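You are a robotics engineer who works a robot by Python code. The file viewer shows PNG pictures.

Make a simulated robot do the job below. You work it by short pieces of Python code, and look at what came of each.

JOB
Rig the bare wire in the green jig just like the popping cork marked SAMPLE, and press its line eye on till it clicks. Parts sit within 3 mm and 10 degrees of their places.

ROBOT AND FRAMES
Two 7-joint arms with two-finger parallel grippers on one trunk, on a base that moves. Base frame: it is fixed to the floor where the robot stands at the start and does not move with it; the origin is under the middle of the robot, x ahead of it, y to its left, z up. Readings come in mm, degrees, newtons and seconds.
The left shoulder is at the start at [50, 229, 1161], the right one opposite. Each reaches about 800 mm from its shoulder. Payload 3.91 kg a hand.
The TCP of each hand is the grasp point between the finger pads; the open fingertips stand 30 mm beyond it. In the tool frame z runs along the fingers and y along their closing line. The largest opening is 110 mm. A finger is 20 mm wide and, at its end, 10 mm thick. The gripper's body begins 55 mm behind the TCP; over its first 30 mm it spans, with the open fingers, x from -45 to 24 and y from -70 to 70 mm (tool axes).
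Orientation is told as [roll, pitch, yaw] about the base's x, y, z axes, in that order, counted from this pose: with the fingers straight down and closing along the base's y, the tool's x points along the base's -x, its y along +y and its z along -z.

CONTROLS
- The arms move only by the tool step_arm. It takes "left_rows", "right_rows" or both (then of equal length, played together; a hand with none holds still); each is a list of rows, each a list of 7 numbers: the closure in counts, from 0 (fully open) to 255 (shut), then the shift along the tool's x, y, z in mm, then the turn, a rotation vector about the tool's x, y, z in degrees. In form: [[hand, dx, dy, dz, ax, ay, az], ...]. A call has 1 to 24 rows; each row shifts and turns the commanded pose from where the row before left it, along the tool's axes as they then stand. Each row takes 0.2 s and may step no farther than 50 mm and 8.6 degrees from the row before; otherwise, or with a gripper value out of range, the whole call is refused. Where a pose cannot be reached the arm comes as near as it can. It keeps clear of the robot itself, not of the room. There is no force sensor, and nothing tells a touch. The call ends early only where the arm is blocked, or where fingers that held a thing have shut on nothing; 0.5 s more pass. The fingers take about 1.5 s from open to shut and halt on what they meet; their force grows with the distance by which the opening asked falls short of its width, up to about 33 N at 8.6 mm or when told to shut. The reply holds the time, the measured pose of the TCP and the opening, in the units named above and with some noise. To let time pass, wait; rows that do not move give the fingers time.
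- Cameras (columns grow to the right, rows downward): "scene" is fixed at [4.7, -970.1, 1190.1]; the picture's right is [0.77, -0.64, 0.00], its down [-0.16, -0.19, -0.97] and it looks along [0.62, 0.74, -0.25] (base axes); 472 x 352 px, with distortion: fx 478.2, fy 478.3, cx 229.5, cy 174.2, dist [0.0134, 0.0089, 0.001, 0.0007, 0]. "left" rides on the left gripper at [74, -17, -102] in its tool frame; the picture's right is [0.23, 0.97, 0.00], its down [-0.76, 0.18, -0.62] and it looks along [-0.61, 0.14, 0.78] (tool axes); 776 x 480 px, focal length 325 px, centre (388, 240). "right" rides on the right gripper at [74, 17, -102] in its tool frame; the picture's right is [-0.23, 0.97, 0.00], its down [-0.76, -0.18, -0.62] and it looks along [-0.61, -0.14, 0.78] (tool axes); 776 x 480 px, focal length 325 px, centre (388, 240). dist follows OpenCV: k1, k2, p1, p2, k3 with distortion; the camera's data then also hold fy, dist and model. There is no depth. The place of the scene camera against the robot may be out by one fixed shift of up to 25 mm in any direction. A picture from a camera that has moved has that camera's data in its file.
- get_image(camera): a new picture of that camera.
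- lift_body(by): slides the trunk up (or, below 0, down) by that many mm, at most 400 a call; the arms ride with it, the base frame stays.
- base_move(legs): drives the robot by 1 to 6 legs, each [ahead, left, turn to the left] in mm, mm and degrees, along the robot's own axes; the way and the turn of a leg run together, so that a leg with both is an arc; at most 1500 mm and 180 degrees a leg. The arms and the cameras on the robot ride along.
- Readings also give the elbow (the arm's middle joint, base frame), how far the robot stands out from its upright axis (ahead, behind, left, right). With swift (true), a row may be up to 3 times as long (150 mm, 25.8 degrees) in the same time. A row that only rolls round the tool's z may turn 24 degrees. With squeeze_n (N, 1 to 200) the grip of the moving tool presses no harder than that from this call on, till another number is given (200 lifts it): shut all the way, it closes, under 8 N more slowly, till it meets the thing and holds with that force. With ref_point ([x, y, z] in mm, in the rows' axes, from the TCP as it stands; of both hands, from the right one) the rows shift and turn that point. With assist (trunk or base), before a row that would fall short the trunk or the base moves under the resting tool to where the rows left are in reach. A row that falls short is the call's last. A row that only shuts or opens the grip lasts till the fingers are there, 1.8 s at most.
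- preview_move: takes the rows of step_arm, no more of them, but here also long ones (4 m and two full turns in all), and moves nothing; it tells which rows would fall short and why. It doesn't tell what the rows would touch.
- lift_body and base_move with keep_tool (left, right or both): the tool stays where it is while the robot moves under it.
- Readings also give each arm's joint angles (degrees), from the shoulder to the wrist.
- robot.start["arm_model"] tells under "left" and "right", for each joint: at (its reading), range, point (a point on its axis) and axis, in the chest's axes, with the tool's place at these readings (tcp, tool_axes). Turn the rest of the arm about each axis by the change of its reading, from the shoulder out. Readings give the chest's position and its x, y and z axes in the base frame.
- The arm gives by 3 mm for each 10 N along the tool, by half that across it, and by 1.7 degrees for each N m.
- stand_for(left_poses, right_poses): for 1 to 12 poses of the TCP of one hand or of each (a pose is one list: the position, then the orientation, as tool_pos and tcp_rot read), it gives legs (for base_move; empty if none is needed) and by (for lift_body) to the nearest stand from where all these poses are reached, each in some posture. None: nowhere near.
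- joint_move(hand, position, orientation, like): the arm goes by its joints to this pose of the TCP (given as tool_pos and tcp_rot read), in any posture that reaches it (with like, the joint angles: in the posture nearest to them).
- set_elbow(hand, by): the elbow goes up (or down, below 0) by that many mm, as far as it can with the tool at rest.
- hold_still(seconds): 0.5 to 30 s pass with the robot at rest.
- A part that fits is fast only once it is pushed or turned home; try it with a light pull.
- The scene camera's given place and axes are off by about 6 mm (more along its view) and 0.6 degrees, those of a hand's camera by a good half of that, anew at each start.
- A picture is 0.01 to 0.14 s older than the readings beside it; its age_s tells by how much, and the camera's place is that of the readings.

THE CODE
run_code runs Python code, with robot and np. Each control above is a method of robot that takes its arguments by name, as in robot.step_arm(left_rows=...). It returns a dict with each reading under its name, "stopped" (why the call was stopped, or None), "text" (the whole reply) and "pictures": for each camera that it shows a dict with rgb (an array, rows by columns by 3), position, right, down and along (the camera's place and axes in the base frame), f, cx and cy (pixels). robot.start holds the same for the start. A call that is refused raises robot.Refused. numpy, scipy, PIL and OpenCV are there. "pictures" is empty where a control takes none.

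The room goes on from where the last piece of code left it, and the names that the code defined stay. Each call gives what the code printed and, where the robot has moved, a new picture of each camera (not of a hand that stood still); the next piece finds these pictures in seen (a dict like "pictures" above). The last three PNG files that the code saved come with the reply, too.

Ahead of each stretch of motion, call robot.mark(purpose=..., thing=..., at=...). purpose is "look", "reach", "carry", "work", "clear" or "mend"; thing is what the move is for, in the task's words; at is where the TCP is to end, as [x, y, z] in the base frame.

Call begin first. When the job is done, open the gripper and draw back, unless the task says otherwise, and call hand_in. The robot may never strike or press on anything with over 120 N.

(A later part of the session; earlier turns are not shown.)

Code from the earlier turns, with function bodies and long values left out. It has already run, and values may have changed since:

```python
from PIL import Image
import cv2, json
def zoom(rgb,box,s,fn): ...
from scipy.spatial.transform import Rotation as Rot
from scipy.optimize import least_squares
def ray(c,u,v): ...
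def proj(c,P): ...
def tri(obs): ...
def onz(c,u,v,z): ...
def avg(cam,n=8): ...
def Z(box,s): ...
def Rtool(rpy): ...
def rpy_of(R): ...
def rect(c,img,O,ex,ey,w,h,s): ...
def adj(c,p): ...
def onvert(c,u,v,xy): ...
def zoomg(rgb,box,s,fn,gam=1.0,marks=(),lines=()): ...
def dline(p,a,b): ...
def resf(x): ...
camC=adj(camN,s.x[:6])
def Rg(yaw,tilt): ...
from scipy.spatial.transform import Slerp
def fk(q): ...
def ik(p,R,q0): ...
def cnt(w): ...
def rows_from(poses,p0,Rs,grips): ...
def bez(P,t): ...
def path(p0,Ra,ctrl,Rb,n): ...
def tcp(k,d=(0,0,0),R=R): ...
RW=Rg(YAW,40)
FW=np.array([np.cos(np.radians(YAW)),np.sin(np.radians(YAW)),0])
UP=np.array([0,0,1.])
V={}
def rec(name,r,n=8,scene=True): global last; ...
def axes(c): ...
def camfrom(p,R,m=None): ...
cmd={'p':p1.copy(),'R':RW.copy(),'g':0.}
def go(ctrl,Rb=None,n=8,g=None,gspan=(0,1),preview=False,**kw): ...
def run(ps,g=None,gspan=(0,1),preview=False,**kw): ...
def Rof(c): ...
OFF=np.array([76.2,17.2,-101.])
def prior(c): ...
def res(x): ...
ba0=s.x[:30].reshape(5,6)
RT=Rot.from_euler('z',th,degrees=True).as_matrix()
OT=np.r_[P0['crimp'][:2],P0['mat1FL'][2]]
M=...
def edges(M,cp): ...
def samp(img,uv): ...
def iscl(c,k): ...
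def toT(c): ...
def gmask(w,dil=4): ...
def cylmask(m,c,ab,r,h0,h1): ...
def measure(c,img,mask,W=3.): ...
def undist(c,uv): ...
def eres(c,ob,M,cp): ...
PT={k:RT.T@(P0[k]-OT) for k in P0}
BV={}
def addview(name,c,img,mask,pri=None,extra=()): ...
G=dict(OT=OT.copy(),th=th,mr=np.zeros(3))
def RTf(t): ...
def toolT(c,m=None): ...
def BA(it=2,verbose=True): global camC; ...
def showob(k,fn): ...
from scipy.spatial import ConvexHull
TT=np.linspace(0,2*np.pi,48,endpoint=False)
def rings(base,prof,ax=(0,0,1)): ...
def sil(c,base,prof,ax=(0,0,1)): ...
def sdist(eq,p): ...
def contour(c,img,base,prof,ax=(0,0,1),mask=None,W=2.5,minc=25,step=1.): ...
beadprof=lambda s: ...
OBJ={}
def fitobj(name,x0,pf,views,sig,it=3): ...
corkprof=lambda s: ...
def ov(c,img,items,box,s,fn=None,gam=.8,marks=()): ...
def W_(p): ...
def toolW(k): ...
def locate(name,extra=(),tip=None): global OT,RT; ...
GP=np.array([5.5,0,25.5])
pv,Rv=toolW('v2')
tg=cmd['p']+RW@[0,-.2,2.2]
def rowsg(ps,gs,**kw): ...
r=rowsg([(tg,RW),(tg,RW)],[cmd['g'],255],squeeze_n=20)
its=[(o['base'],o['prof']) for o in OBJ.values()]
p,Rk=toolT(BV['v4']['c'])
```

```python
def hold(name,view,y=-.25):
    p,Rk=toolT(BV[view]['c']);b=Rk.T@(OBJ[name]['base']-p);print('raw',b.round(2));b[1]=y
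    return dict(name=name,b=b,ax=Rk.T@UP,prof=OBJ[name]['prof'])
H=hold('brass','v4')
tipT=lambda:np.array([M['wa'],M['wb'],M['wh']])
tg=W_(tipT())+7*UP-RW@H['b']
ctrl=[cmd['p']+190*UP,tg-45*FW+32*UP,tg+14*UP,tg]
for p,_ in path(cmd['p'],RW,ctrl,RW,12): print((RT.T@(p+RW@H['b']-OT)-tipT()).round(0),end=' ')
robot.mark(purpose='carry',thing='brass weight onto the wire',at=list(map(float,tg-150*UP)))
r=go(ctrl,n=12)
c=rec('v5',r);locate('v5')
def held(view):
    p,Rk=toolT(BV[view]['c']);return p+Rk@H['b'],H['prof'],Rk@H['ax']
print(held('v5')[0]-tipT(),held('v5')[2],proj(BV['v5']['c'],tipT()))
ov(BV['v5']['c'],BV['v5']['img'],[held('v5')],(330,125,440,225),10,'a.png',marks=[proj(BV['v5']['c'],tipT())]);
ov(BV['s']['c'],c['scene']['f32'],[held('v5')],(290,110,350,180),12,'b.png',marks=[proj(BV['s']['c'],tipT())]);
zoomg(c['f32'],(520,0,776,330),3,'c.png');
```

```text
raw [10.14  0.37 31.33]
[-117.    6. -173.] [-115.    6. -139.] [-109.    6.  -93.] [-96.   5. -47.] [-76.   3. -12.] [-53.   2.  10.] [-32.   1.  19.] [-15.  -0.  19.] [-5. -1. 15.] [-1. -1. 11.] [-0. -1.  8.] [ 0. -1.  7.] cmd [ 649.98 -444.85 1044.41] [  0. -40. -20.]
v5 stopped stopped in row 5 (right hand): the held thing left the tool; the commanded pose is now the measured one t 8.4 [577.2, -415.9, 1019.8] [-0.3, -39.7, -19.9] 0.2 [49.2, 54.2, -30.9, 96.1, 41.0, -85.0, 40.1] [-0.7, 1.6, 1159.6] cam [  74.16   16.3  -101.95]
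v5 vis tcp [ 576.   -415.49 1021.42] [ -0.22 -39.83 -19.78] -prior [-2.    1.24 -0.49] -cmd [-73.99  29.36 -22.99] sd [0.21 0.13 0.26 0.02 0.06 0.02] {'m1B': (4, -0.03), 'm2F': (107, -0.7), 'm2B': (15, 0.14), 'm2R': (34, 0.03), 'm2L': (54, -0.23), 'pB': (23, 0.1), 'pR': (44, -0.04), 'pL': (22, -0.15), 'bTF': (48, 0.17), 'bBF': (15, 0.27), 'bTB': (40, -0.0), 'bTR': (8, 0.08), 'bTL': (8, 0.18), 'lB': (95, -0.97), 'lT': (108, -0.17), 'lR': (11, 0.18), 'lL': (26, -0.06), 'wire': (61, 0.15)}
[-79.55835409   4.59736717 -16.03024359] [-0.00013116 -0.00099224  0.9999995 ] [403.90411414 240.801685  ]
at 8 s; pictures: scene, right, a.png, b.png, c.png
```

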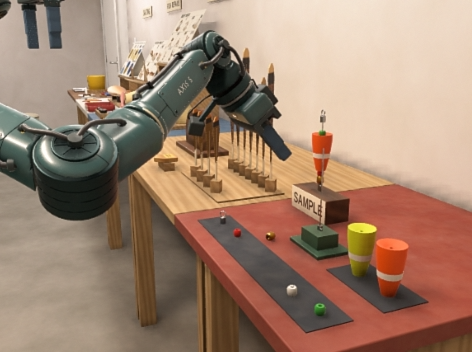

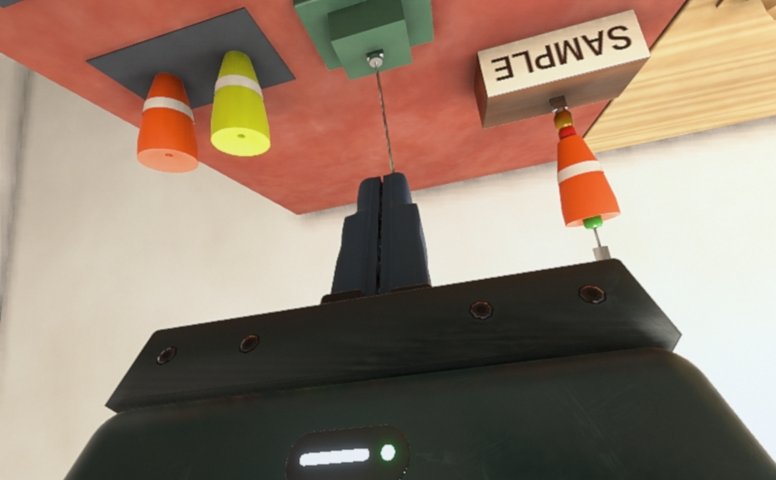

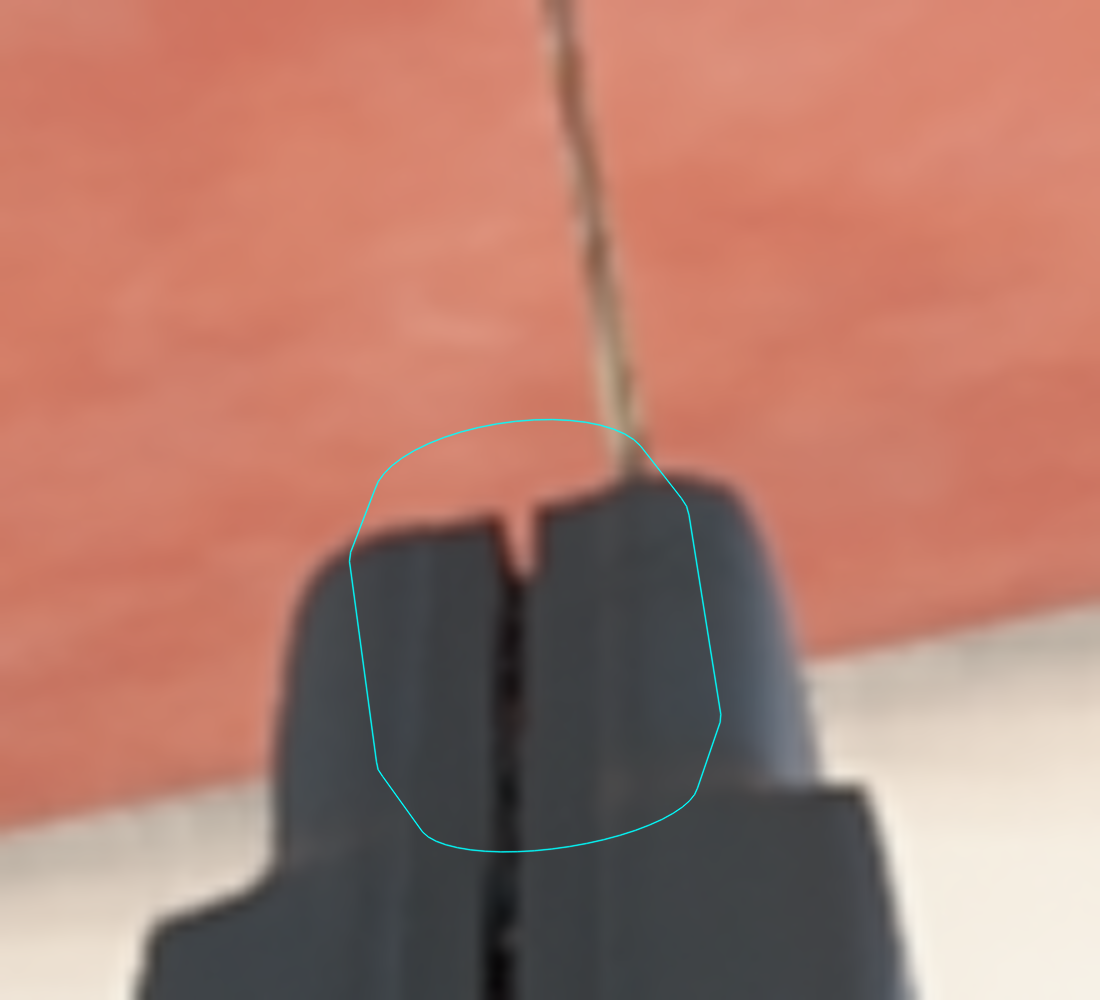

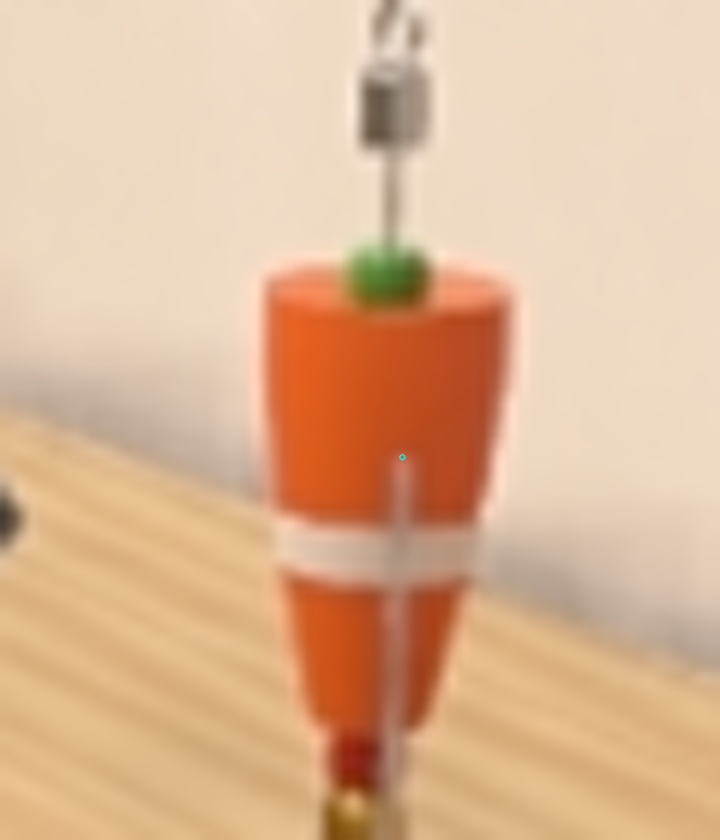

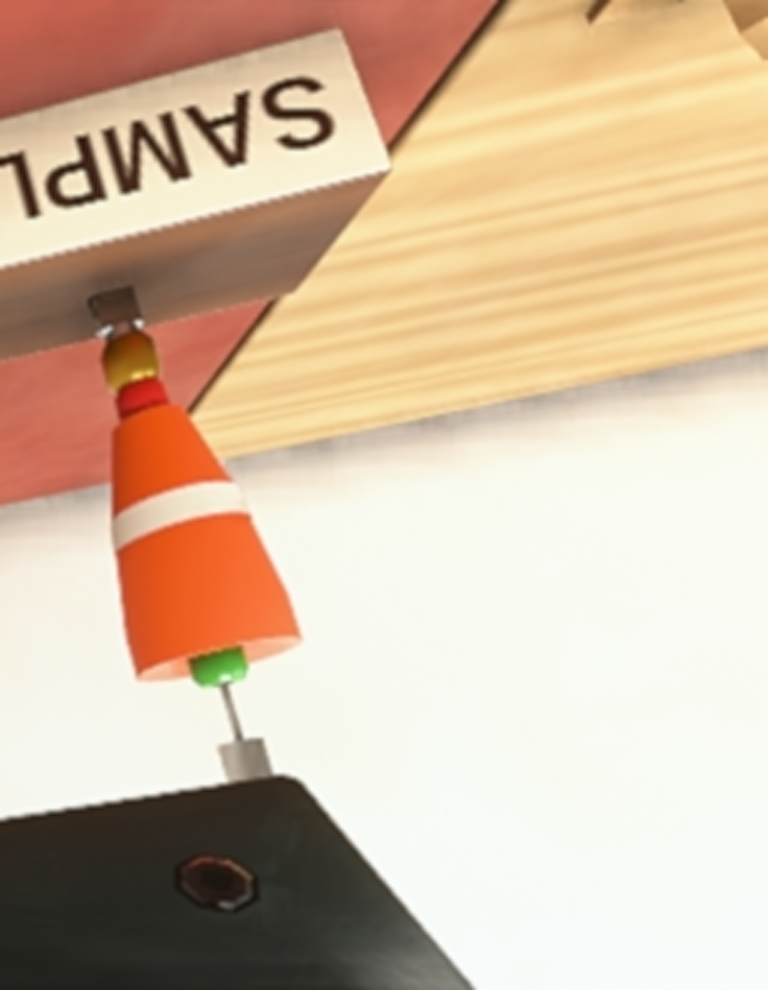

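```python
cmd.update(p=toolW('v5')[0]*.5+.5*np.array(last['right_tool_pos']),R=toolW('v5')[1],g=255)
s1=avg('scene',12)
a=zoomg(V['v5']['scene']['f32'],(250,218,290,254),16,None);b=zoomg(s1['f32'],(250,218,290,254),16,None)
Image.fromarray(np.hstack([a,b])).save('a.png')
l1=avg('left',12);zoomg(l1['f32'],(50,110,210,240),7,'b.png');zoomg(s1['f32'],(170,170,450,350),4,'c.png');print(last['text'])
```

```text
t: 8.4
left_tool_pos: [352.6, -0.7, 1208.5]
left_tcp_rot: [0.0, 0.0, -0.1]
left_width: 110.0
left_joint angles: [112.9, 12.5, -71.5, 93.2, -64.6, 110.5, -90.8]
left_elbow: [328.8, 277.5, 1289.8]
right_tool_pos: [577.2, -415.9, 1019.8]
right_tcp_rot: [-0.3, -39.7, -19.9]
right_width: 0.2
right_joint angles: [49.2, 54.2, -30.9, 96.1, 41.0, -85.0, 40.1]
right_elbow: [206.6, -474.1, 1050.0]
right joints allow a turn about the tool's z of: [210.0, -220.0]
trunk travel left (down, up): [-380.0, 123.0]
robot x, y, heading: [1.1, -2.8, 0.2]
stands out: [605.0, 295.0, 339.0, 546.0]
chest position: [-0.7, 1.6, 1159.6]
chest axes: [[1.0, 0.0, -0.0001], [0.0, 1.0, -0.0001], [0.0001, 0.0001, 1.0]]
stopped in row 5 (right hand): the held thing left the tool; the commanded pose is now the measured one
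at 8 s; pictures: a.png, b.png, c.png
```

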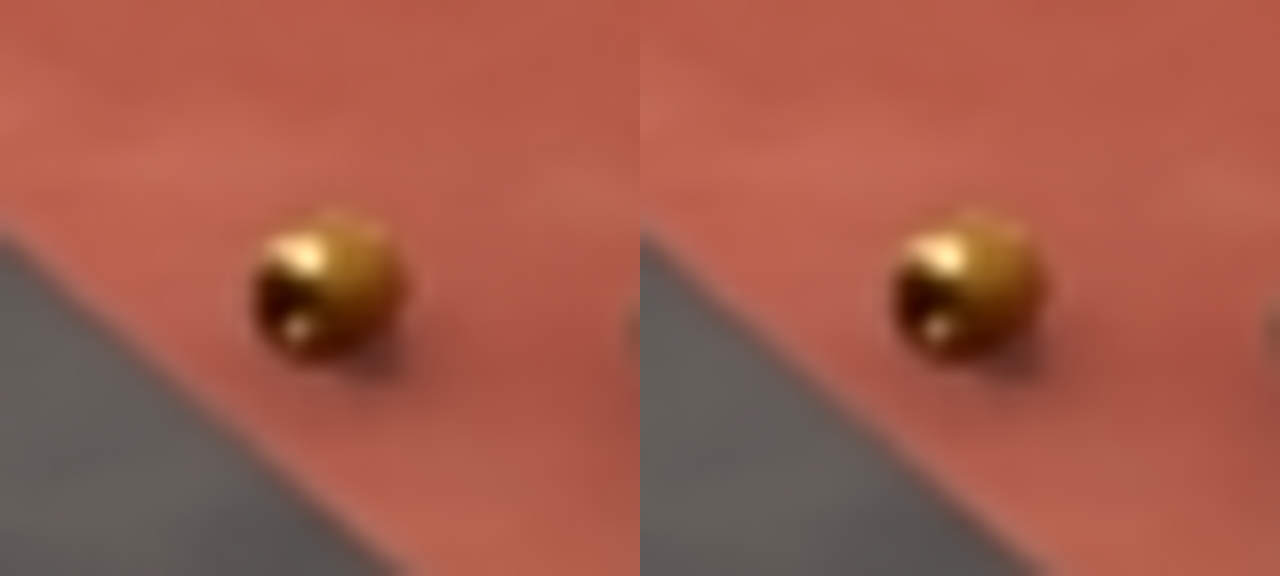

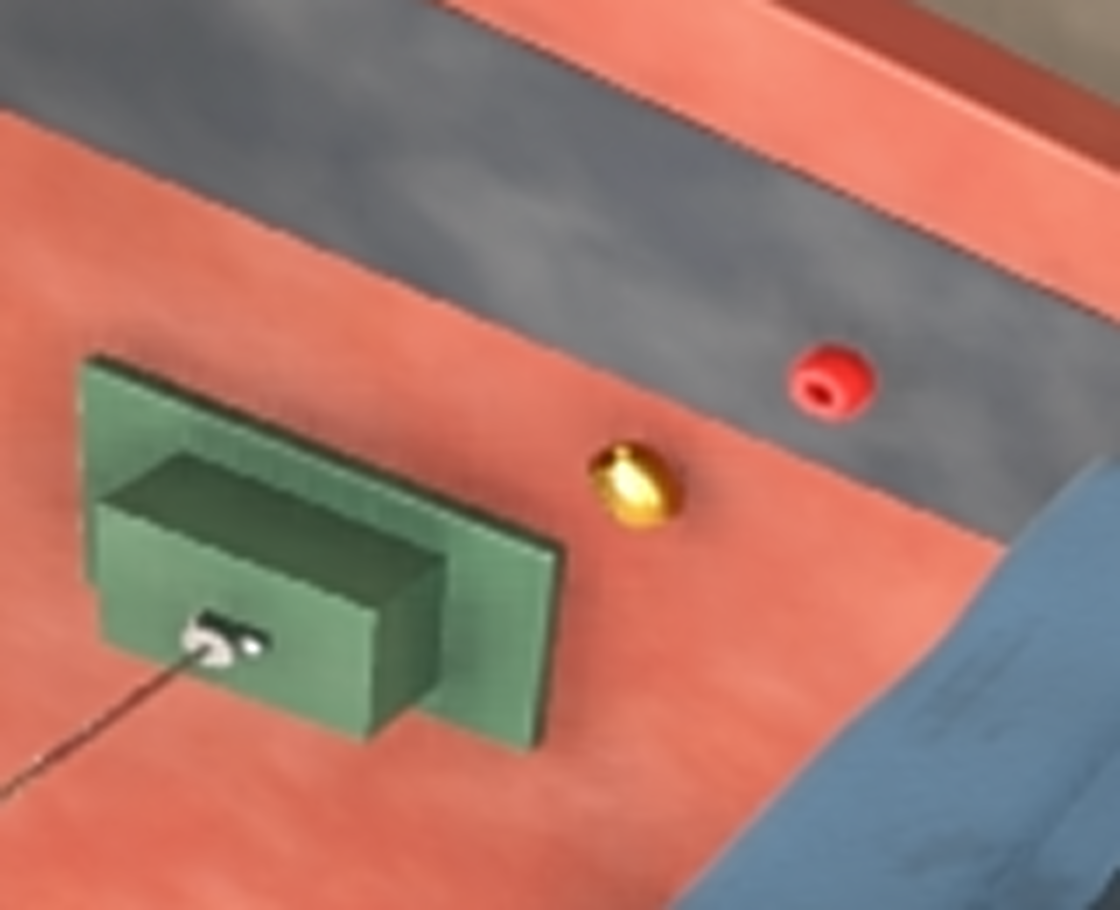

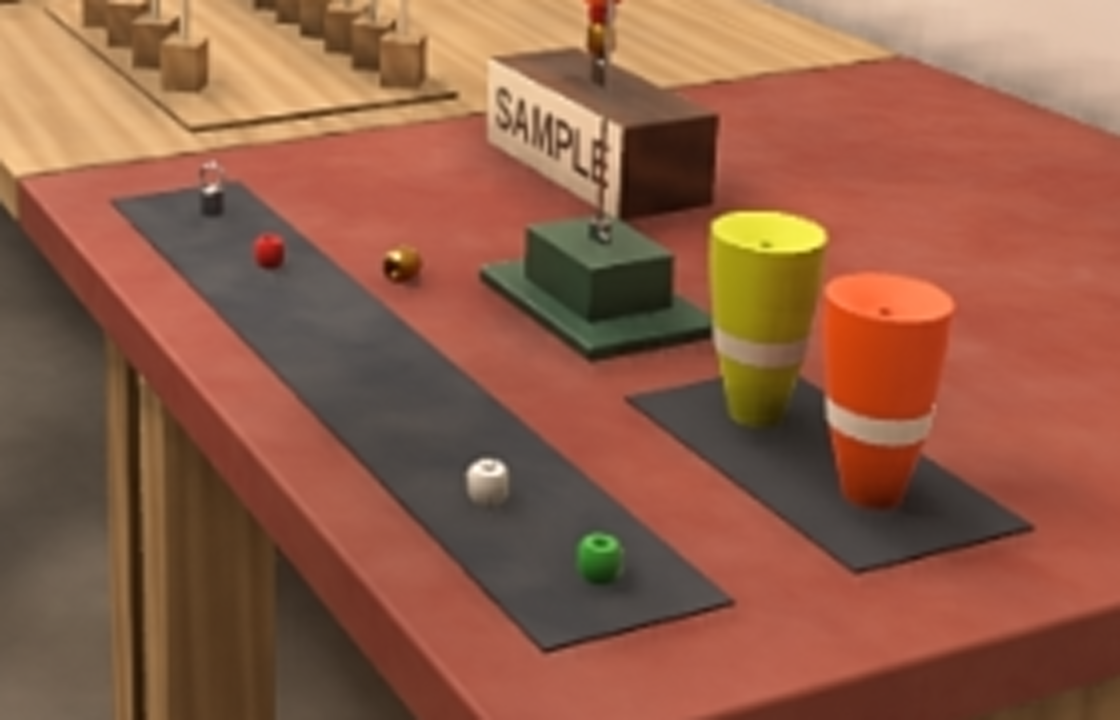

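```python
def fingerlines(c,p,Rk,w,hw=10,t=10):
    L=[]
    for sg in(-1,1):
        for tt in(0,t):
            y=sg*(w/2+tt);L.append(proj(c,np.array([p+Rk@q for q in([hw,y,-30],[hw,y,30],[-hw,y,30],[-hw,y,-30])])))
    return L
ims=[]
for k,box in(('v2',(222,200,282,260)),('v4',(228,215,288,275)),('v5',(245,115,305,175))):
    p,Rk=toolT(BV[k]['c']);ims.append(np.vstack([zoomg(V[k]['scene']['f32'],box,9,None,.6,lines=fingerlines(BV['s']['c'],p,Rk,V[k]['w'])),zoomg(V[k]['scene']['f32'],box,9,None,.6)]))
Image.fromarray(np.hstack(ims)).save('a.png')
ims=[zoomg(V[k]['f32'],(325,150,445,250),6,None,.5,lines=fingerlines(camC,np.zeros(3),np.eye(3),V[k]['w'],9.28,0)) for k in('v2','v3','v4','v5')]
Image.fromarray(np.vstack([np.hstack(ims[:2]),np.hstack(ims[2:])])).save('b.png')
Image.fromarray(np.hstack([zoomg(V[k]['f32'],(350,155,420,225),11,None,.5) for k in('v3','v4')])).save('c.png')
```

```text
at 8 s; pictures: a.png, b.png, c.png
```

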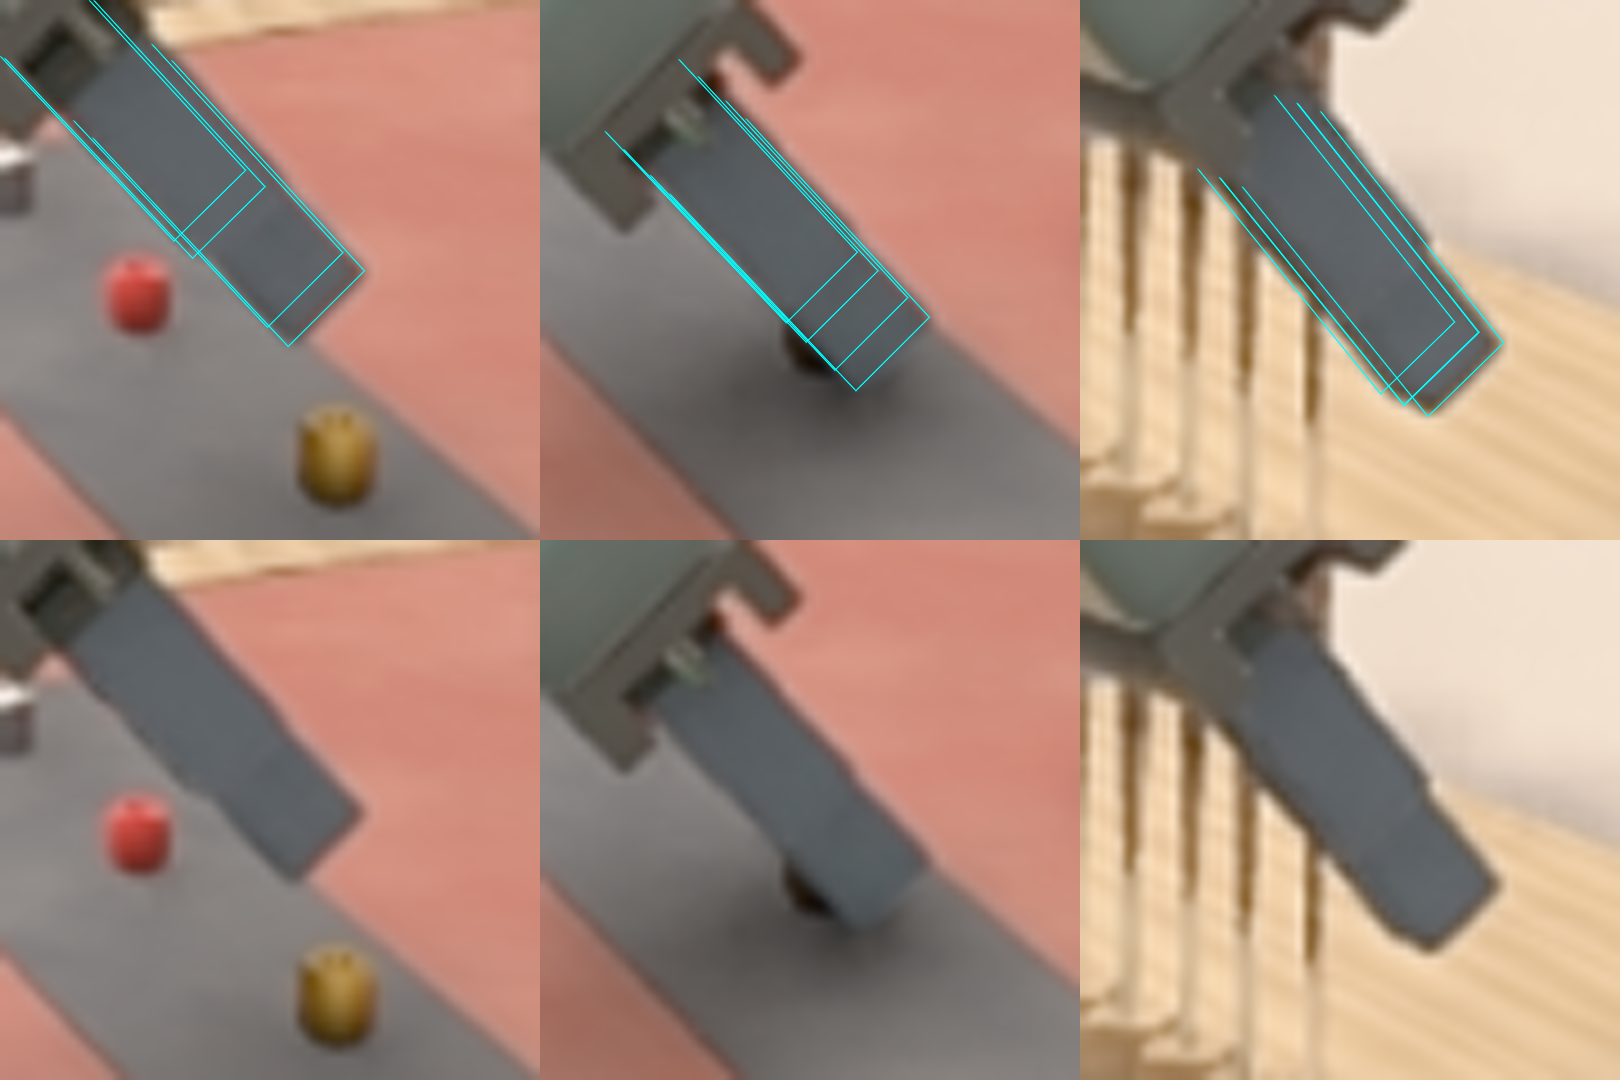

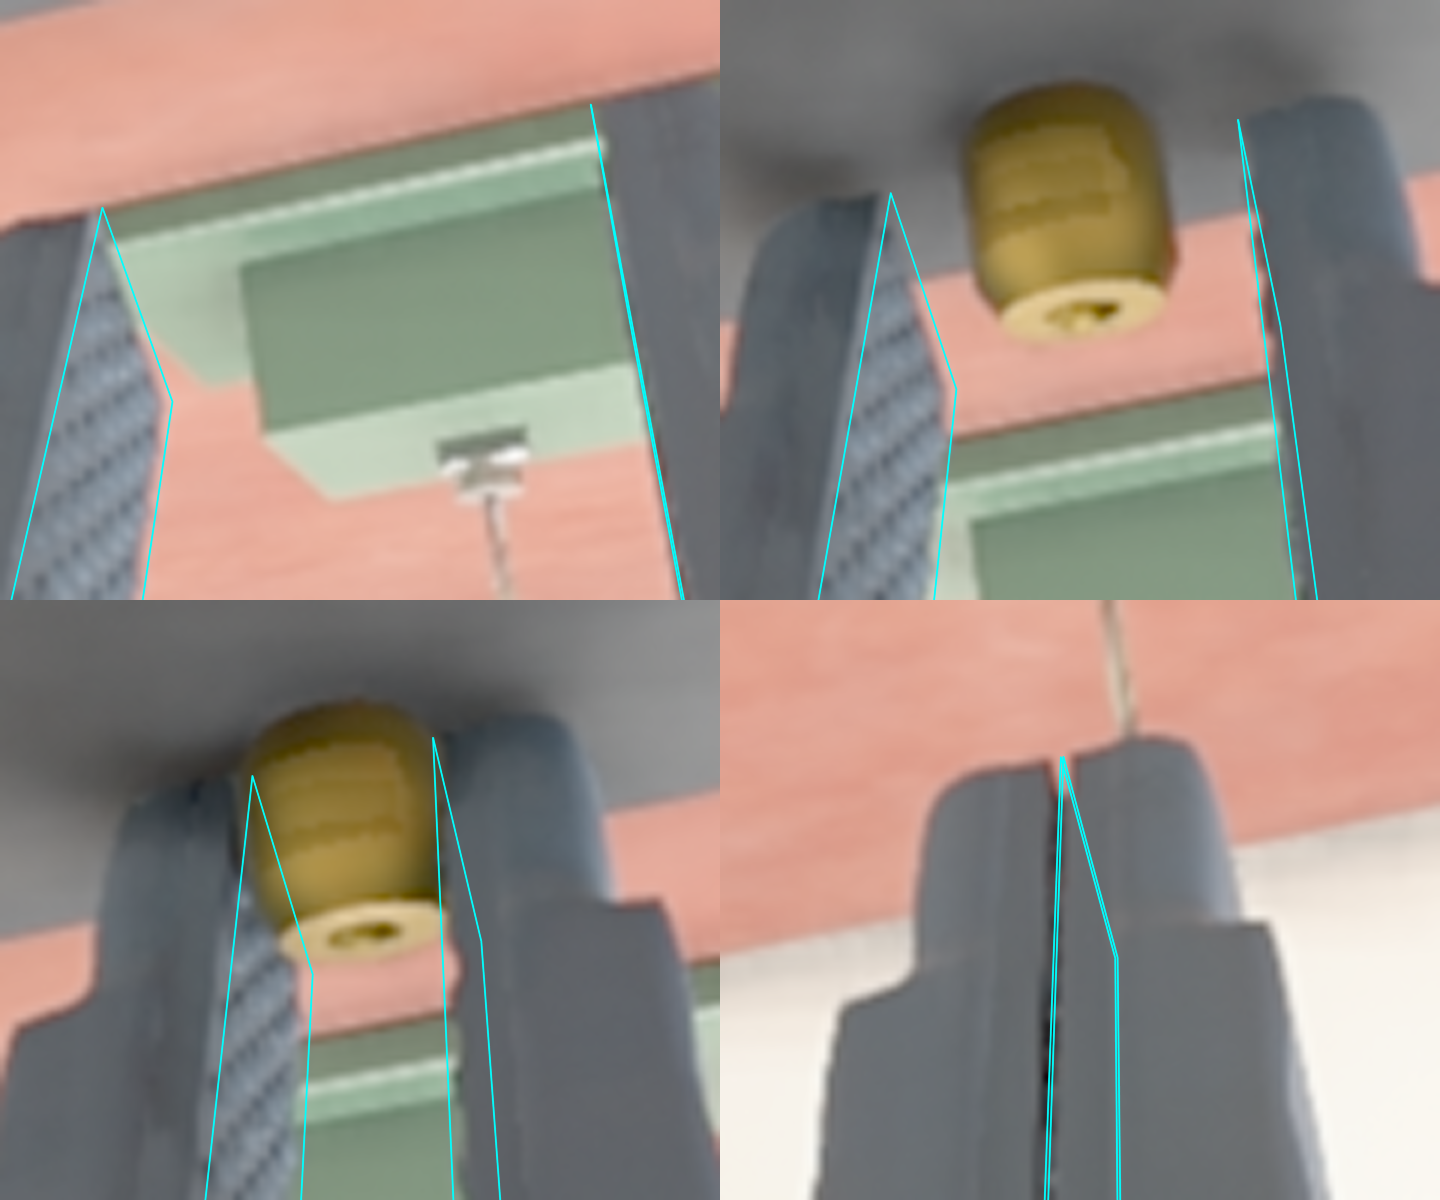

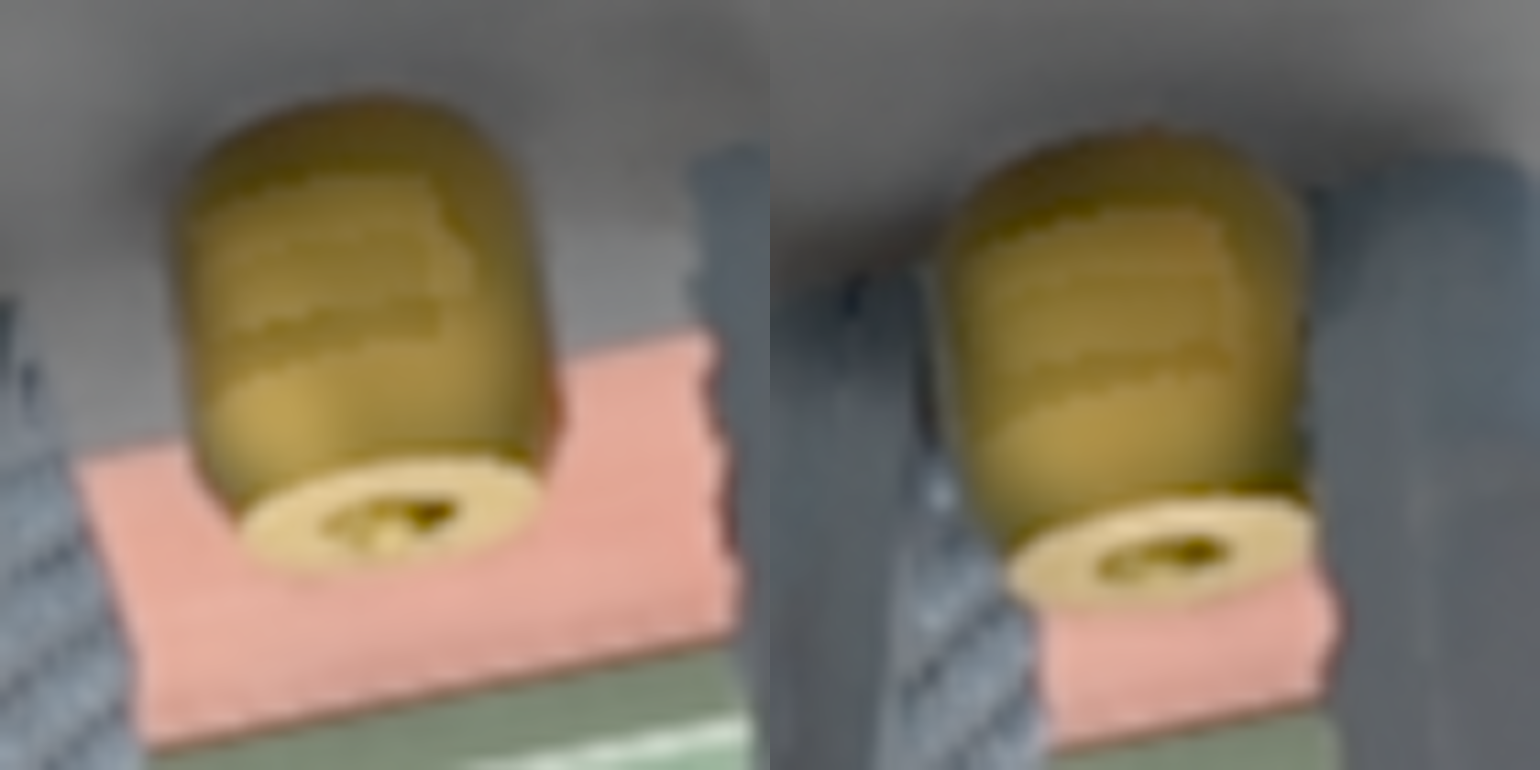

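```python
# left camera as a further fixed view
RT=RTf(G['th']);OT=G['OT']
lm=np.ones((480,776),np.uint8);cv2.fillPoly(lm,[np.array([(0,0),(230,0),(230,165),(195,172),(135,240),(90,262),(0,290)])],0)
PT['brass']=np.array([-66,66,7.])
addview('l',toT(adj(l1,ba0[2])),l1['f32'],lm)
b=BV['l']
for _ in range(5):
    b['ob']=measure(b['c'],b['img'],b['mask'],W=4 if _<2 else 3)
    s=least_squares(lambda x:np.concatenate([e/.5 for e in eres(adj(b['c'],x),b['ob'],M,b['c']['position']).values()]+[x[:3]/2,x[3:]/.3]),np.zeros(6),loss='soft_l1');b['c']=adj(b['c'],s.x)
print({n:(len(e),round(float(np.median(e)),2)) for n,e in eres(b['c'],b['ob'],M,b['c']['position']).items()})
LC=BV.pop('l')['c'];SC=BV['s']['c']
Pb,e=tri([(SC,250+328/16,218+286/16),(LC,50+636/7,110+485/7)]);print(Pb,e,W_(Pb))
prof=OBJ['brass']['prof'];Hb=prof[-1][0]
def lying(x):
    ax=np.array([np.cos(np.radians(x[3])),np.sin(np.radians(x[3])),0]);return x[:3]-ax*Hb/2,prof,ax
x=np.r_[Pb,30.]
for _ in range(3):
    ob=[(c_,contour(c_,im,*lying(x),W=2)) for c_,im in((SC,s1['f32']),(LC,l1['f32']))]
    s=least_squares(lambda y:np.concatenate([sdist(sil(c_,*lying(y))[1],o)/.2 for c_,o in ob]),x,loss='soft_l1');x=s.x
print(x);xl=x
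Image.fromarray(np.hstack([ov(SC,s1['f32'],[lying(x)],(258,224,282,248),24),ov(LC,l1['f32'],[lying(x)],(129,167,153,191),24)])).save('a.png')
ims=[]
for k in('v1','v5'):
    p,Rk=toolT(BV[k]['c'])
    im=rect(SC,V[k]['scene']['rgb'],p+Rk@[-90,17,-260],Rk[:,2],Rk[:,0],310,240,2.5).copy()
    im=(255*(im/255.)**.6).astype(np.uint8)
    for xx in range(-50,151,50): cv2.line(im,(0,int((xx+90)*2.5)),(800,int((xx+90)*2.5)),(255,255,0) if xx else (255,0,0),1)
    for z in range(-250,51,50): cv2.line(im,(int((z+260)*2.5),0),(int((z+260)*2.5),600),(255,255,0) if z else (255,0,0),1)
    ims.append(im)
Image.fromarray(np.hstack(ims)).save('b.png')
seq=[('brass',W_(Pb),Rg(x[3]+G['th'],-8)),('tipH',W_([0,0,200]),Rg(-20,82)),('lowH',W_([0,0,92]),Rg(-20,82)),('red',W_([-120,101,7]),Rg(-20,0)),('tip',W_([0,0,200]),Rg(-20,0)),('cork',W_([0,-188,60]),Rg(-20,0)),('corkup',W_([0,0,260]),Rg(-20,0)),('green',W_([-123,-198,7]),Rg(-20,0)),('eye',W_([-120,180,7]),Rg(-20,0))]
for sh in([130,-40],[160,-40]):
    print(sh);q=np.array(last['right_joint angles'])
    for k,p,R_ in seq:
        q,e=ik(p-R_@[0,0,23]-[sh[0],sh[1],1161],R_,q);pp=fk(q)[2];el=pp[3]+[sh[0],sh[1],1161];print('  ',k,q.round(0),round(e,1),el.round(0),proj(SC,RT.T@(el-OT)).round(0))
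```

```text
{'m1F': (166, 0.02), 'm1B': (129, -0.12), 'm2F': (22, -0.1), 'm2B': (13, 0.08), 'm2L': (21, -0.05), 'pF': (45, 0.01), 'pB': (12, 0.07), 'pR': (17, -0.35), 'pL': (15, 0.74), 'bTF': (25, 0.08), 'bBF': (24, 0.07), 'bTB': (22, 0.05), 'bTR': (9, 1.37), 'wire': (50, -0.09)}
[-66.95049493  64.96923798   6.45411013] [array([ 0., -0.]), array([ 0., -0.])] [ 618.26454821 -366.43436608  828.89054499]
[-66.54565389  64.91970011   5.09096109  39.0438093 ]
[130, -40]
   brass [  49.   43.  -47.   81.   60. -104.    5.] 0.0 [ 368. -469. 1016.] [193. 174.]
   tipH [  3.  29.   7. 124.  -6. -53.  33.] 0.0 [ 213. -419.  891.] [ 73. 282.]
   lowH [ -6.  20.   7. 112. -20. -33.  40.] 0.0 [ 172. -378.  870.] [ 31. 296.]
   red [  27.   31.  -20.  101.   40. -115.   45.] 0.0 [ 321. -421.  930.] [147. 233.]
   tip [  74.   49.  -47.   71.   68. -115.   33.] 0.0 [ 390. -494. 1115.] [217.  99.]
   cork [ 55.  62. -42.  56.  68. -94.   6.] 0.0 [ 316. -537. 1082.] [190. 136.]
   corkup [  91.   50.  -63.   67.   79. -115.   34.] 0.0 [ 391. -496. 1172.] [219.  52.]
   green [ 55.  89. -76.  89.  90. -69.  20.] 0.0 [ 203. -579. 1151.] [109.  81.]
   eye [ 64.  42. -76.  95.  71. -88.  71.] 0.0 [ 401. -462. 1058.] [209. 138.]
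[160, -40]
   brass [  46.   48.  -47.   90.   63. -104.    9.] 0.0 [ 377. -488. 1017.] [207. 175.]
   tipH [ -3.  27.  11. 130.  -5. -53.  31.] 0.0 [ 215. -415.  887.] [ 74. 284.]
   lowH [-11.  18.  10. 118. -18. -33.  37.] 0.0 [ 172. -369.  869.] [ 29. 294.]
   red [  23.   34.  -19.  108.   43. -115.   49.] 0.0 [ 329. -438.  929.] [158. 236.]
   tip [  72.   55.  -47.   80.   74. -115.   38.] 0.0 [ 394. -514. 1114.] [230. 101.]
   cork [ 49.  70. -43.  65.  75. -91.  10.] 0.0 [ 311. -555. 1093.] [195. 129.]
   corkup [  90.   56.  -65.   76.   84. -115.   39.] 0.0 [ 397. -517. 1171.] [233.  54.]
   green [ 57.  94. -81.  94.  91. -66.  20.] 0.0 [ 209. -580. 1165.] [115.  64.]
   eye [ 64.  46. -78. 103.  71. -87.  76.] 0.0 [ 420. -477. 1065.] [227. 134.]
at 8 s; pictures: a.png, b.png
```

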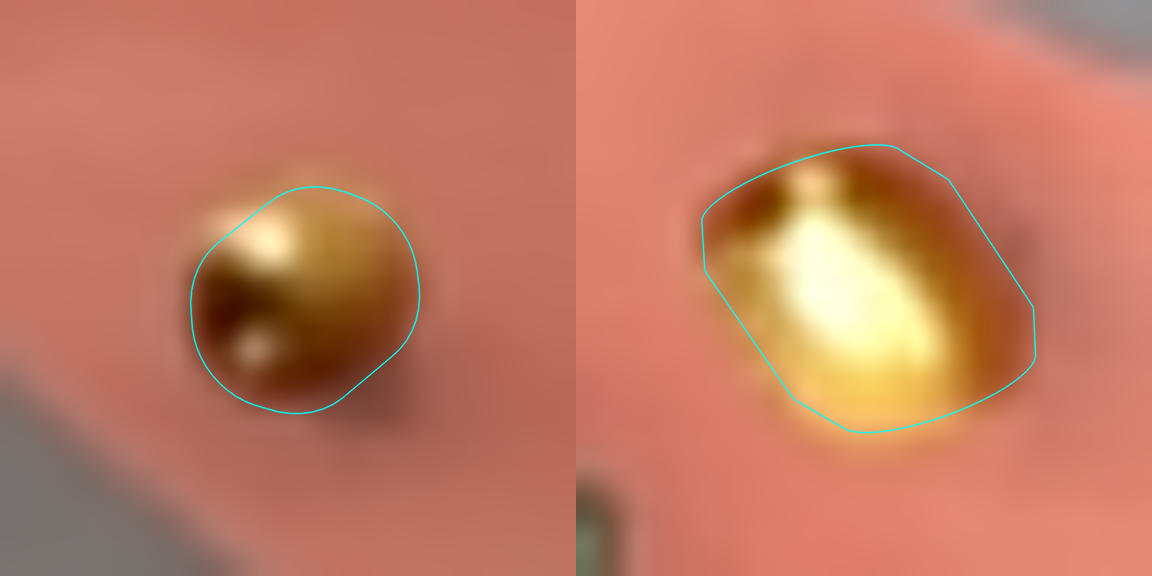

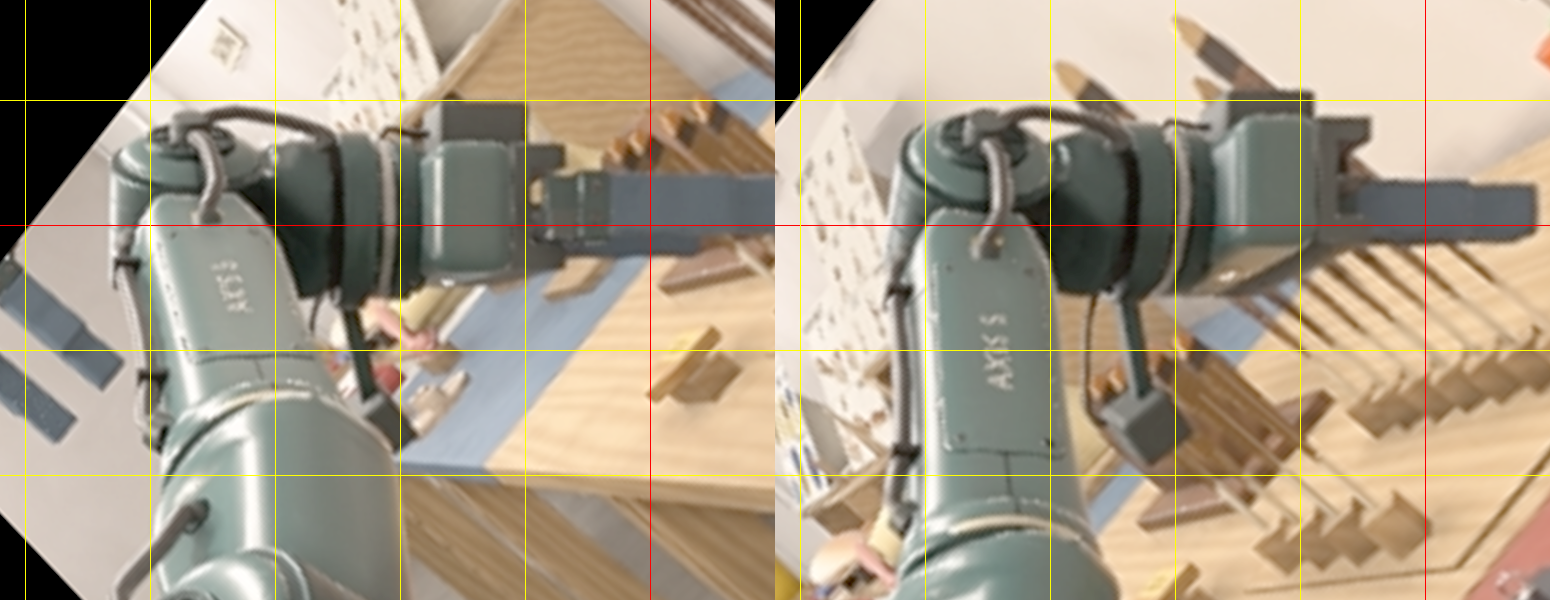

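```python
robot.mark(purpose='mend',thing='fallen brass weight',at=list(map(float,W_(Pb)+[0,0,23])))
r=robot.base_move(legs=[[130,-40,0]],keep_tool='right');print(r['text'])
c=rec('v6',r);locate('v6')
```

```text
t: 11.5
left_tool_pos: [479.8, -39.4, 1208.5]
left_tcp_rot: [0.0, 0.1, 0.0]
left_width: 110.0
left_joint angles: [112.9, 12.5, -71.5, 93.2, -64.6, 110.5, -90.9]
left_elbow: [456.9, 240.1, 1286.2]
right_tool_pos: [576.1, -415.3, 1021.3]
right_tcp_rot: [-0.2, -39.7, -19.8]
right_width: 0.2
right_joint angles: [29.1, 72.8, -20.6, 128.4, 48.4, -87.8, 60.0]
right_elbow: [243.4, -562.4, 1085.1]
trunk travel left (down, up): [-380.0, 123.0]
robot x, y, heading: [127.9, -38.6, 0.2]
stands out: [475.0, 295.0, 339.0, 595.0]
chest position: [128.0, -39.7, 1160.1]
chest axes: [[1.0, 0.0015, -0.0002], [-0.0015, 1.0, 0.0001], [0.0002, -0.0001, 1.0]]
v6 stopped None t 11.5 [576.1, -415.3, 1021.3] [-0.2, -39.7, -19.8] 0.2 [29.1, 72.8, -20.6, 128.4, 48.4, -87.8, 60.0] [128.0, -39.7, 1160.1] cam [  76.39   17.21 -102.47]
v6 vis tcp [ 575.27 -415.96 1020.57] [ -0.27 -39.81 -19.72] -prior [ 0.08 -1.16 -1.91] -cmd [-1.32 -0.27 -0.04] sd [0.21 0.13 0.26 0.02 0.06 0.02] {'m1B': (7, -0.03), 'm2F': (107, -0.68), 'm2B': (15, 0.15), 'm2R': (34, 0.06), 'm2L': (54, -0.21), 'pB': (23, 0.14), 'pR': (44, -0.02), 'pL': (22, -0.09), 'bTF': (48, 0.12), 'bBF': (18, 0.26), 'bTB': (38, -0.02), 'bTR': (8, 0.05), 'bTL': (8, 0.17), 'lB': (7, -1.03), 'lT': (108, -0.24), 'lR': (11, 0.16), 'lL': (21, -0.07), 'wire': (57, 0.11)}
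at 12 s; pictures: scene, left
```

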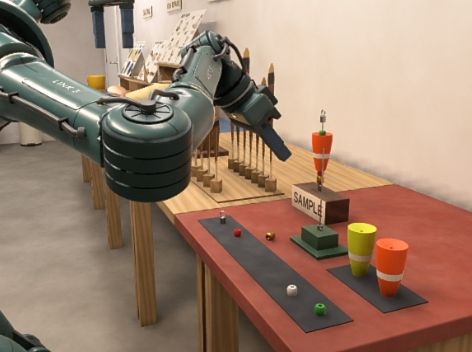

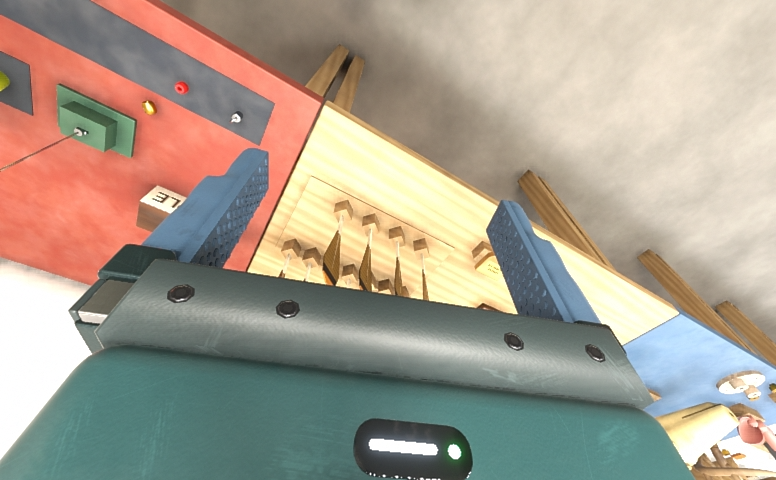

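```python
BA(3)
for k,b in BV.items(): print(k,{n:round(float(np.median(e)),2) for n,e in eres(b['c'],b['ob'],M,b['c']['position']).items()})
def obst():
    o={'wire':([[0,0,h] for h in range(45,190,5)],1),'sample':([[100,159,h] for h in range(60,225,8)],23),
       'yellow':([[0,-119,h] for h in range(20,65,8)]+[[0,-119,66]],25),
       'jig':([[a,b,32] for a in(-22,0,22) for b in(-28,0,28)]+[[a,b,6] for a in(-33,0,33) for b in(-49,-25,0,25,49)],0),
       'block':([[71,b,50] for b in range(90,230,10)],0),'white':([[-133,-138,7]],9)}
    for k,v in LOOSE.items(): o[k]=v
    return o
LOOSE={'red':([[-120,101.5,7]],9),'eye':([[-120,180,7],[-120,180,20]],9),'green':([[-123,-199,7]],9),'orange':([[0,-188.7,h] for h in(20,35,50,66)],25)}
def clear(ps,w=30,sub=4):
    boxes={'fing':([-10,-w/2-11,-5],[10,w/2+11,30]),'fing2':([-11,-w/2-21,-55],[11,w/2+21,-5]),'body':([-47,-74,-105],[26,74,-53]),'lip':([-32,-74,-55],[-15,74,-35]),'cam':([55,-8,-135],[98,42,-92]),'wrist':([-48,-55,-235],[48,55,-100])}
    out={};P=[(cmd['p'],cmd['R'])]+list(ps);ob=obst()
    for (pa,Ra),(pb,Rb) in zip(P[:-1],P[1:]):
        sl=Slerp([0,1],Rot.from_matrix([Ra,Rb]))
        for t in np.linspace(0,1,sub+1)[1:]:
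            p=pa+(pb-pa)*t;R_=sl(t).as_matrix()
            for k,(Q,rad) in ob.items():
                q=(np.array([W_(x) for x in Q])-p)@R_
                for bn,(l,h) in boxes.items():
                    d=np.linalg.norm(np.maximum(np.maximum(l-q,q-h),0),axis=1).min()-rad
                    if d<out.get(k,(1e9,))[0]: out[k]=(round(float(d)),bn)
    print(out)
cmd.update(p=toolW('v6')[0],R=toolW('v6')[1])
RB=Rg(20,-6);GB=np.array([-1,0,23.5])
Pb=np.array([-66.9,65,6.3])
tg=W_(Pb)-RB@GB+22*UP
ctrl=[W_([-105,70,170]),tg+50*UP,tg]
ps=path(cmd['p'],cmd['R'],ctrl,RB,12);clear(ps);run(ps,preview=True)
```

```text
cost 147.5 {'m1a0': -163.64, 'm1a1': -89.54, 'm1b0': -228.91, 'm1b1': 218.63, 'm2a0': -39.15, 'm2a1': 39.49, 'm2b0': -228.84, 'm2b1': -85.21, 'tm': 1.47, 'pa': 33.69, 'pb': 49.31, 'ph': 6.25, 'ba': 21.82, 'bb': 27.82, 'bh': 32.09, 'la': 69.6, 'lb0': 90.09, 'lb1': 227.49, 'lh0': -0.26, 'lh1': 49.88, 'wa': 0.11, 'wb': -0.08, 'wa0': -0.02, 'wb0': -0.15, 'wh': 184.83} [ 662.3  -449.26  822.35] -18.22 [ 1.71  1.47 -2.    0.06  0.16 -0.09  9.28]
v0 447 0.118 [ 301.17 -338.96 1164.52] [ 0.49 -0.23  0.87] [-0.05 -0.22 -0.02]
v1 900 0.082 [ 437.53 -363.19 1051.74] [-0.81  0.32 -0.74] [-0.05  0.19 -0.09]
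v2 1252 0.066 [ 520.67 -392.57  897.47] [ 0.66 -0.89  0.81] [-0.06 -0.01  0.01]
s 416 0.059
v3 786 0.066 [ 539.7  -400.71  855.47] [ 0.07 -0.08 -0.16] [ 0.08  0.03 -0.03]
v4 733 0.055 [ 540.56 -401.78  853.29] [0.68 0.76 0.23] [-0.04  0.    0.08]
v5 727 0.073 [ 576.6  -415.56 1022.06] [-1.4   1.16  0.16] [-0.02  0.02  0.05]
v6 634 0.06 [ 575.77 -415.97 1021.22] [ 0.58 -1.17 -1.27] [-0.    0.04 -0.01]
v0 {'m1F': 0.08, 'm1B': -0.2, 'm1L': 0.0, 'm2F': 0.13, 'm2B': 0.02, 'm2L': 0.03, 'pF': 0.89, 'pB': -0.1, 'pR': -0.04, 'pL': 0.02, 'bTF': -0.15, 'bBF': 0.07}
v1 {'m1F': 0.06, 'm1B': -0.1, 'm1R': 0.01, 'm2F': 0.13, 'm2B': -0.1, 'm2R': -0.05, 'm2L': 0.09, 'pF': 0.01, 'pB': -0.14, 'pR': -0.02, 'pL': -0.05, 'bTF': -0.1, 'bBF': 0.04, 'bTB': 0.01, 'bTR': -0.03, 'lB': -0.0, 'lT': 0.19, 'lR': 0.19, 'lL': -0.09, 'wire': -0.03}
v2 {'m1F': -0.02, 'm1B': 0.02, 'm1R': -0.01, 'm2F': 0.15, 'm2B': -0.02, 'm2R': 0.01, 'm2L': 0.08, 'pF': -0.18, 'pB': -0.14, 'bTF': -0.18, 'bBF': 0.06, 'bTB': 0.08, 'bVR': -0.12, 'bTR': 0.28, 'lB': 0.17, 'lT': -0.53, 'lL': -0.05, 'wire': -0.02}
s {'m1F': 0.05, 'm1B': 0.01, 'm1R': -0.01, 'm1L': -0.02, 'm2F': -0.05, 'm2B': 0.07, 'm2R': -0.03, 'm2L': 0.03, 'pF': -0.32, 'pL': 0.06, 'bTF': -0.07, 'bBF': -0.1, 'bTB': 0.2, 'bTL': 0.01, 'lT': 0.14}
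v3 {'m1F': -0.01, 'm1B': 0.05, 'm2F': 0.09, 'm2B': -0.16, 'm2R': -0.0, 'pF': -0.36, 'bTF': -0.29, 'bBF': 0.01, 'bTB': 0.12, 'bVR': -0.04, 'bTR': 0.26, 'lB': -0.02, 'lR': -0.1, 'lL': 0.05}
v4 {'m1F': -0.02, 'm1B': 0.02, 'm2F': 0.09, 'm2B': -0.15, 'm2R': -0.04, 'm2L': 0.06, 'pL': 0.13, 'bBF': -0.07, 'lB': 0.0, 'lR': -0.16, 'lL': 0.06}
v5 {'m1B': 0.06, 'm2F': -0.06, 'm2B': 0.02, 'm2R': 0.0, 'm2L': -0.06, 'pB': -0.08, 'pR': -0.05, 'pL': -0.13, 'bTF': 0.03, 'bBF': 0.14, 'bTB': 0.04, 'bTR': 0.07, 'bTL': 0.16, 'lB': -0.11, 'lT': 0.03, 'lR': 0.09, 'lL': 0.02, 'wire': 0.06}
v6 {'m1B': -0.0, 'm2F': -0.07, 'm2B': 0.06, 'm2R': 0.06, 'm2L': -0.04, 'pB': -0.03, 'pR': -0.04, 'pL': -0.08, 'bTF': -0.02, 'bBF': 0.11, 'bTB': 0.04, 'bTR': 0.03, 'bTL': 0.13, 'lB': -0.09, 'lT': 0.01, 'lR': 0.1, 'lL': -0.01, 'wire': -0.01}
{'wire': (17, 'body'), 'sample': (98, 'wrist'), 'yellow': (102, 'body'), 'jig': (19, 'fing'), 'block': (86, 'body'), 'white': (182, 'fing'), 'red': (31, 'fing'), 'eye': (71, 'lip'), 'green': (226, 'body'), 'orange': (167, 'body')}
every row is in reach
at 12 s; pictures: scene
```

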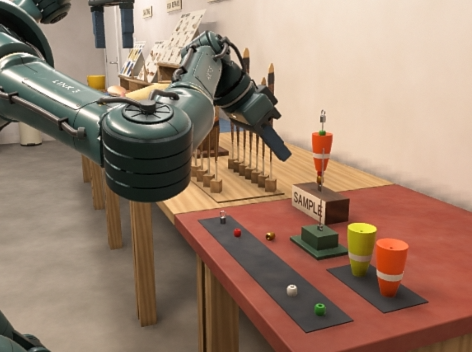

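```python
r=run(ps,g=cnt(30),gspan=(0,.6))
c=rec('v7',r);locate('v7')
ov(BV['v7']['c'],c['f32'],[lying(np.r_[Pb,39])],(320,110,450,230),9,'a.png');
```

```text
cmd [ 620.44 -366.1   874.13] [-0.  6. 20.]
v7 stopped None t 14.3 [619.1, -364.4, 875.2] [0.2, 5.9, 20.0] 29.1 [49.5, 44.2, -44.7, 84.4, 61.4, -106.0, 6.5] [127.5, -39.6, 1160.1] cam [ 75.22  18.34 -98.93]
v7 vis tcp [ 620.41 -363.36  874.06] [ 0.13  5.86 20.07] -prior [ 1.08 -0.13  1.08] -cmd [-0.03  2.74 -0.07] sd [0.4  0.8  0.19 0.14 0.13 0.05] {'m1F': (161, 0.0), 'm1B': (8, -0.02)}
at 14 s; pictures: scene, right, a.png
```

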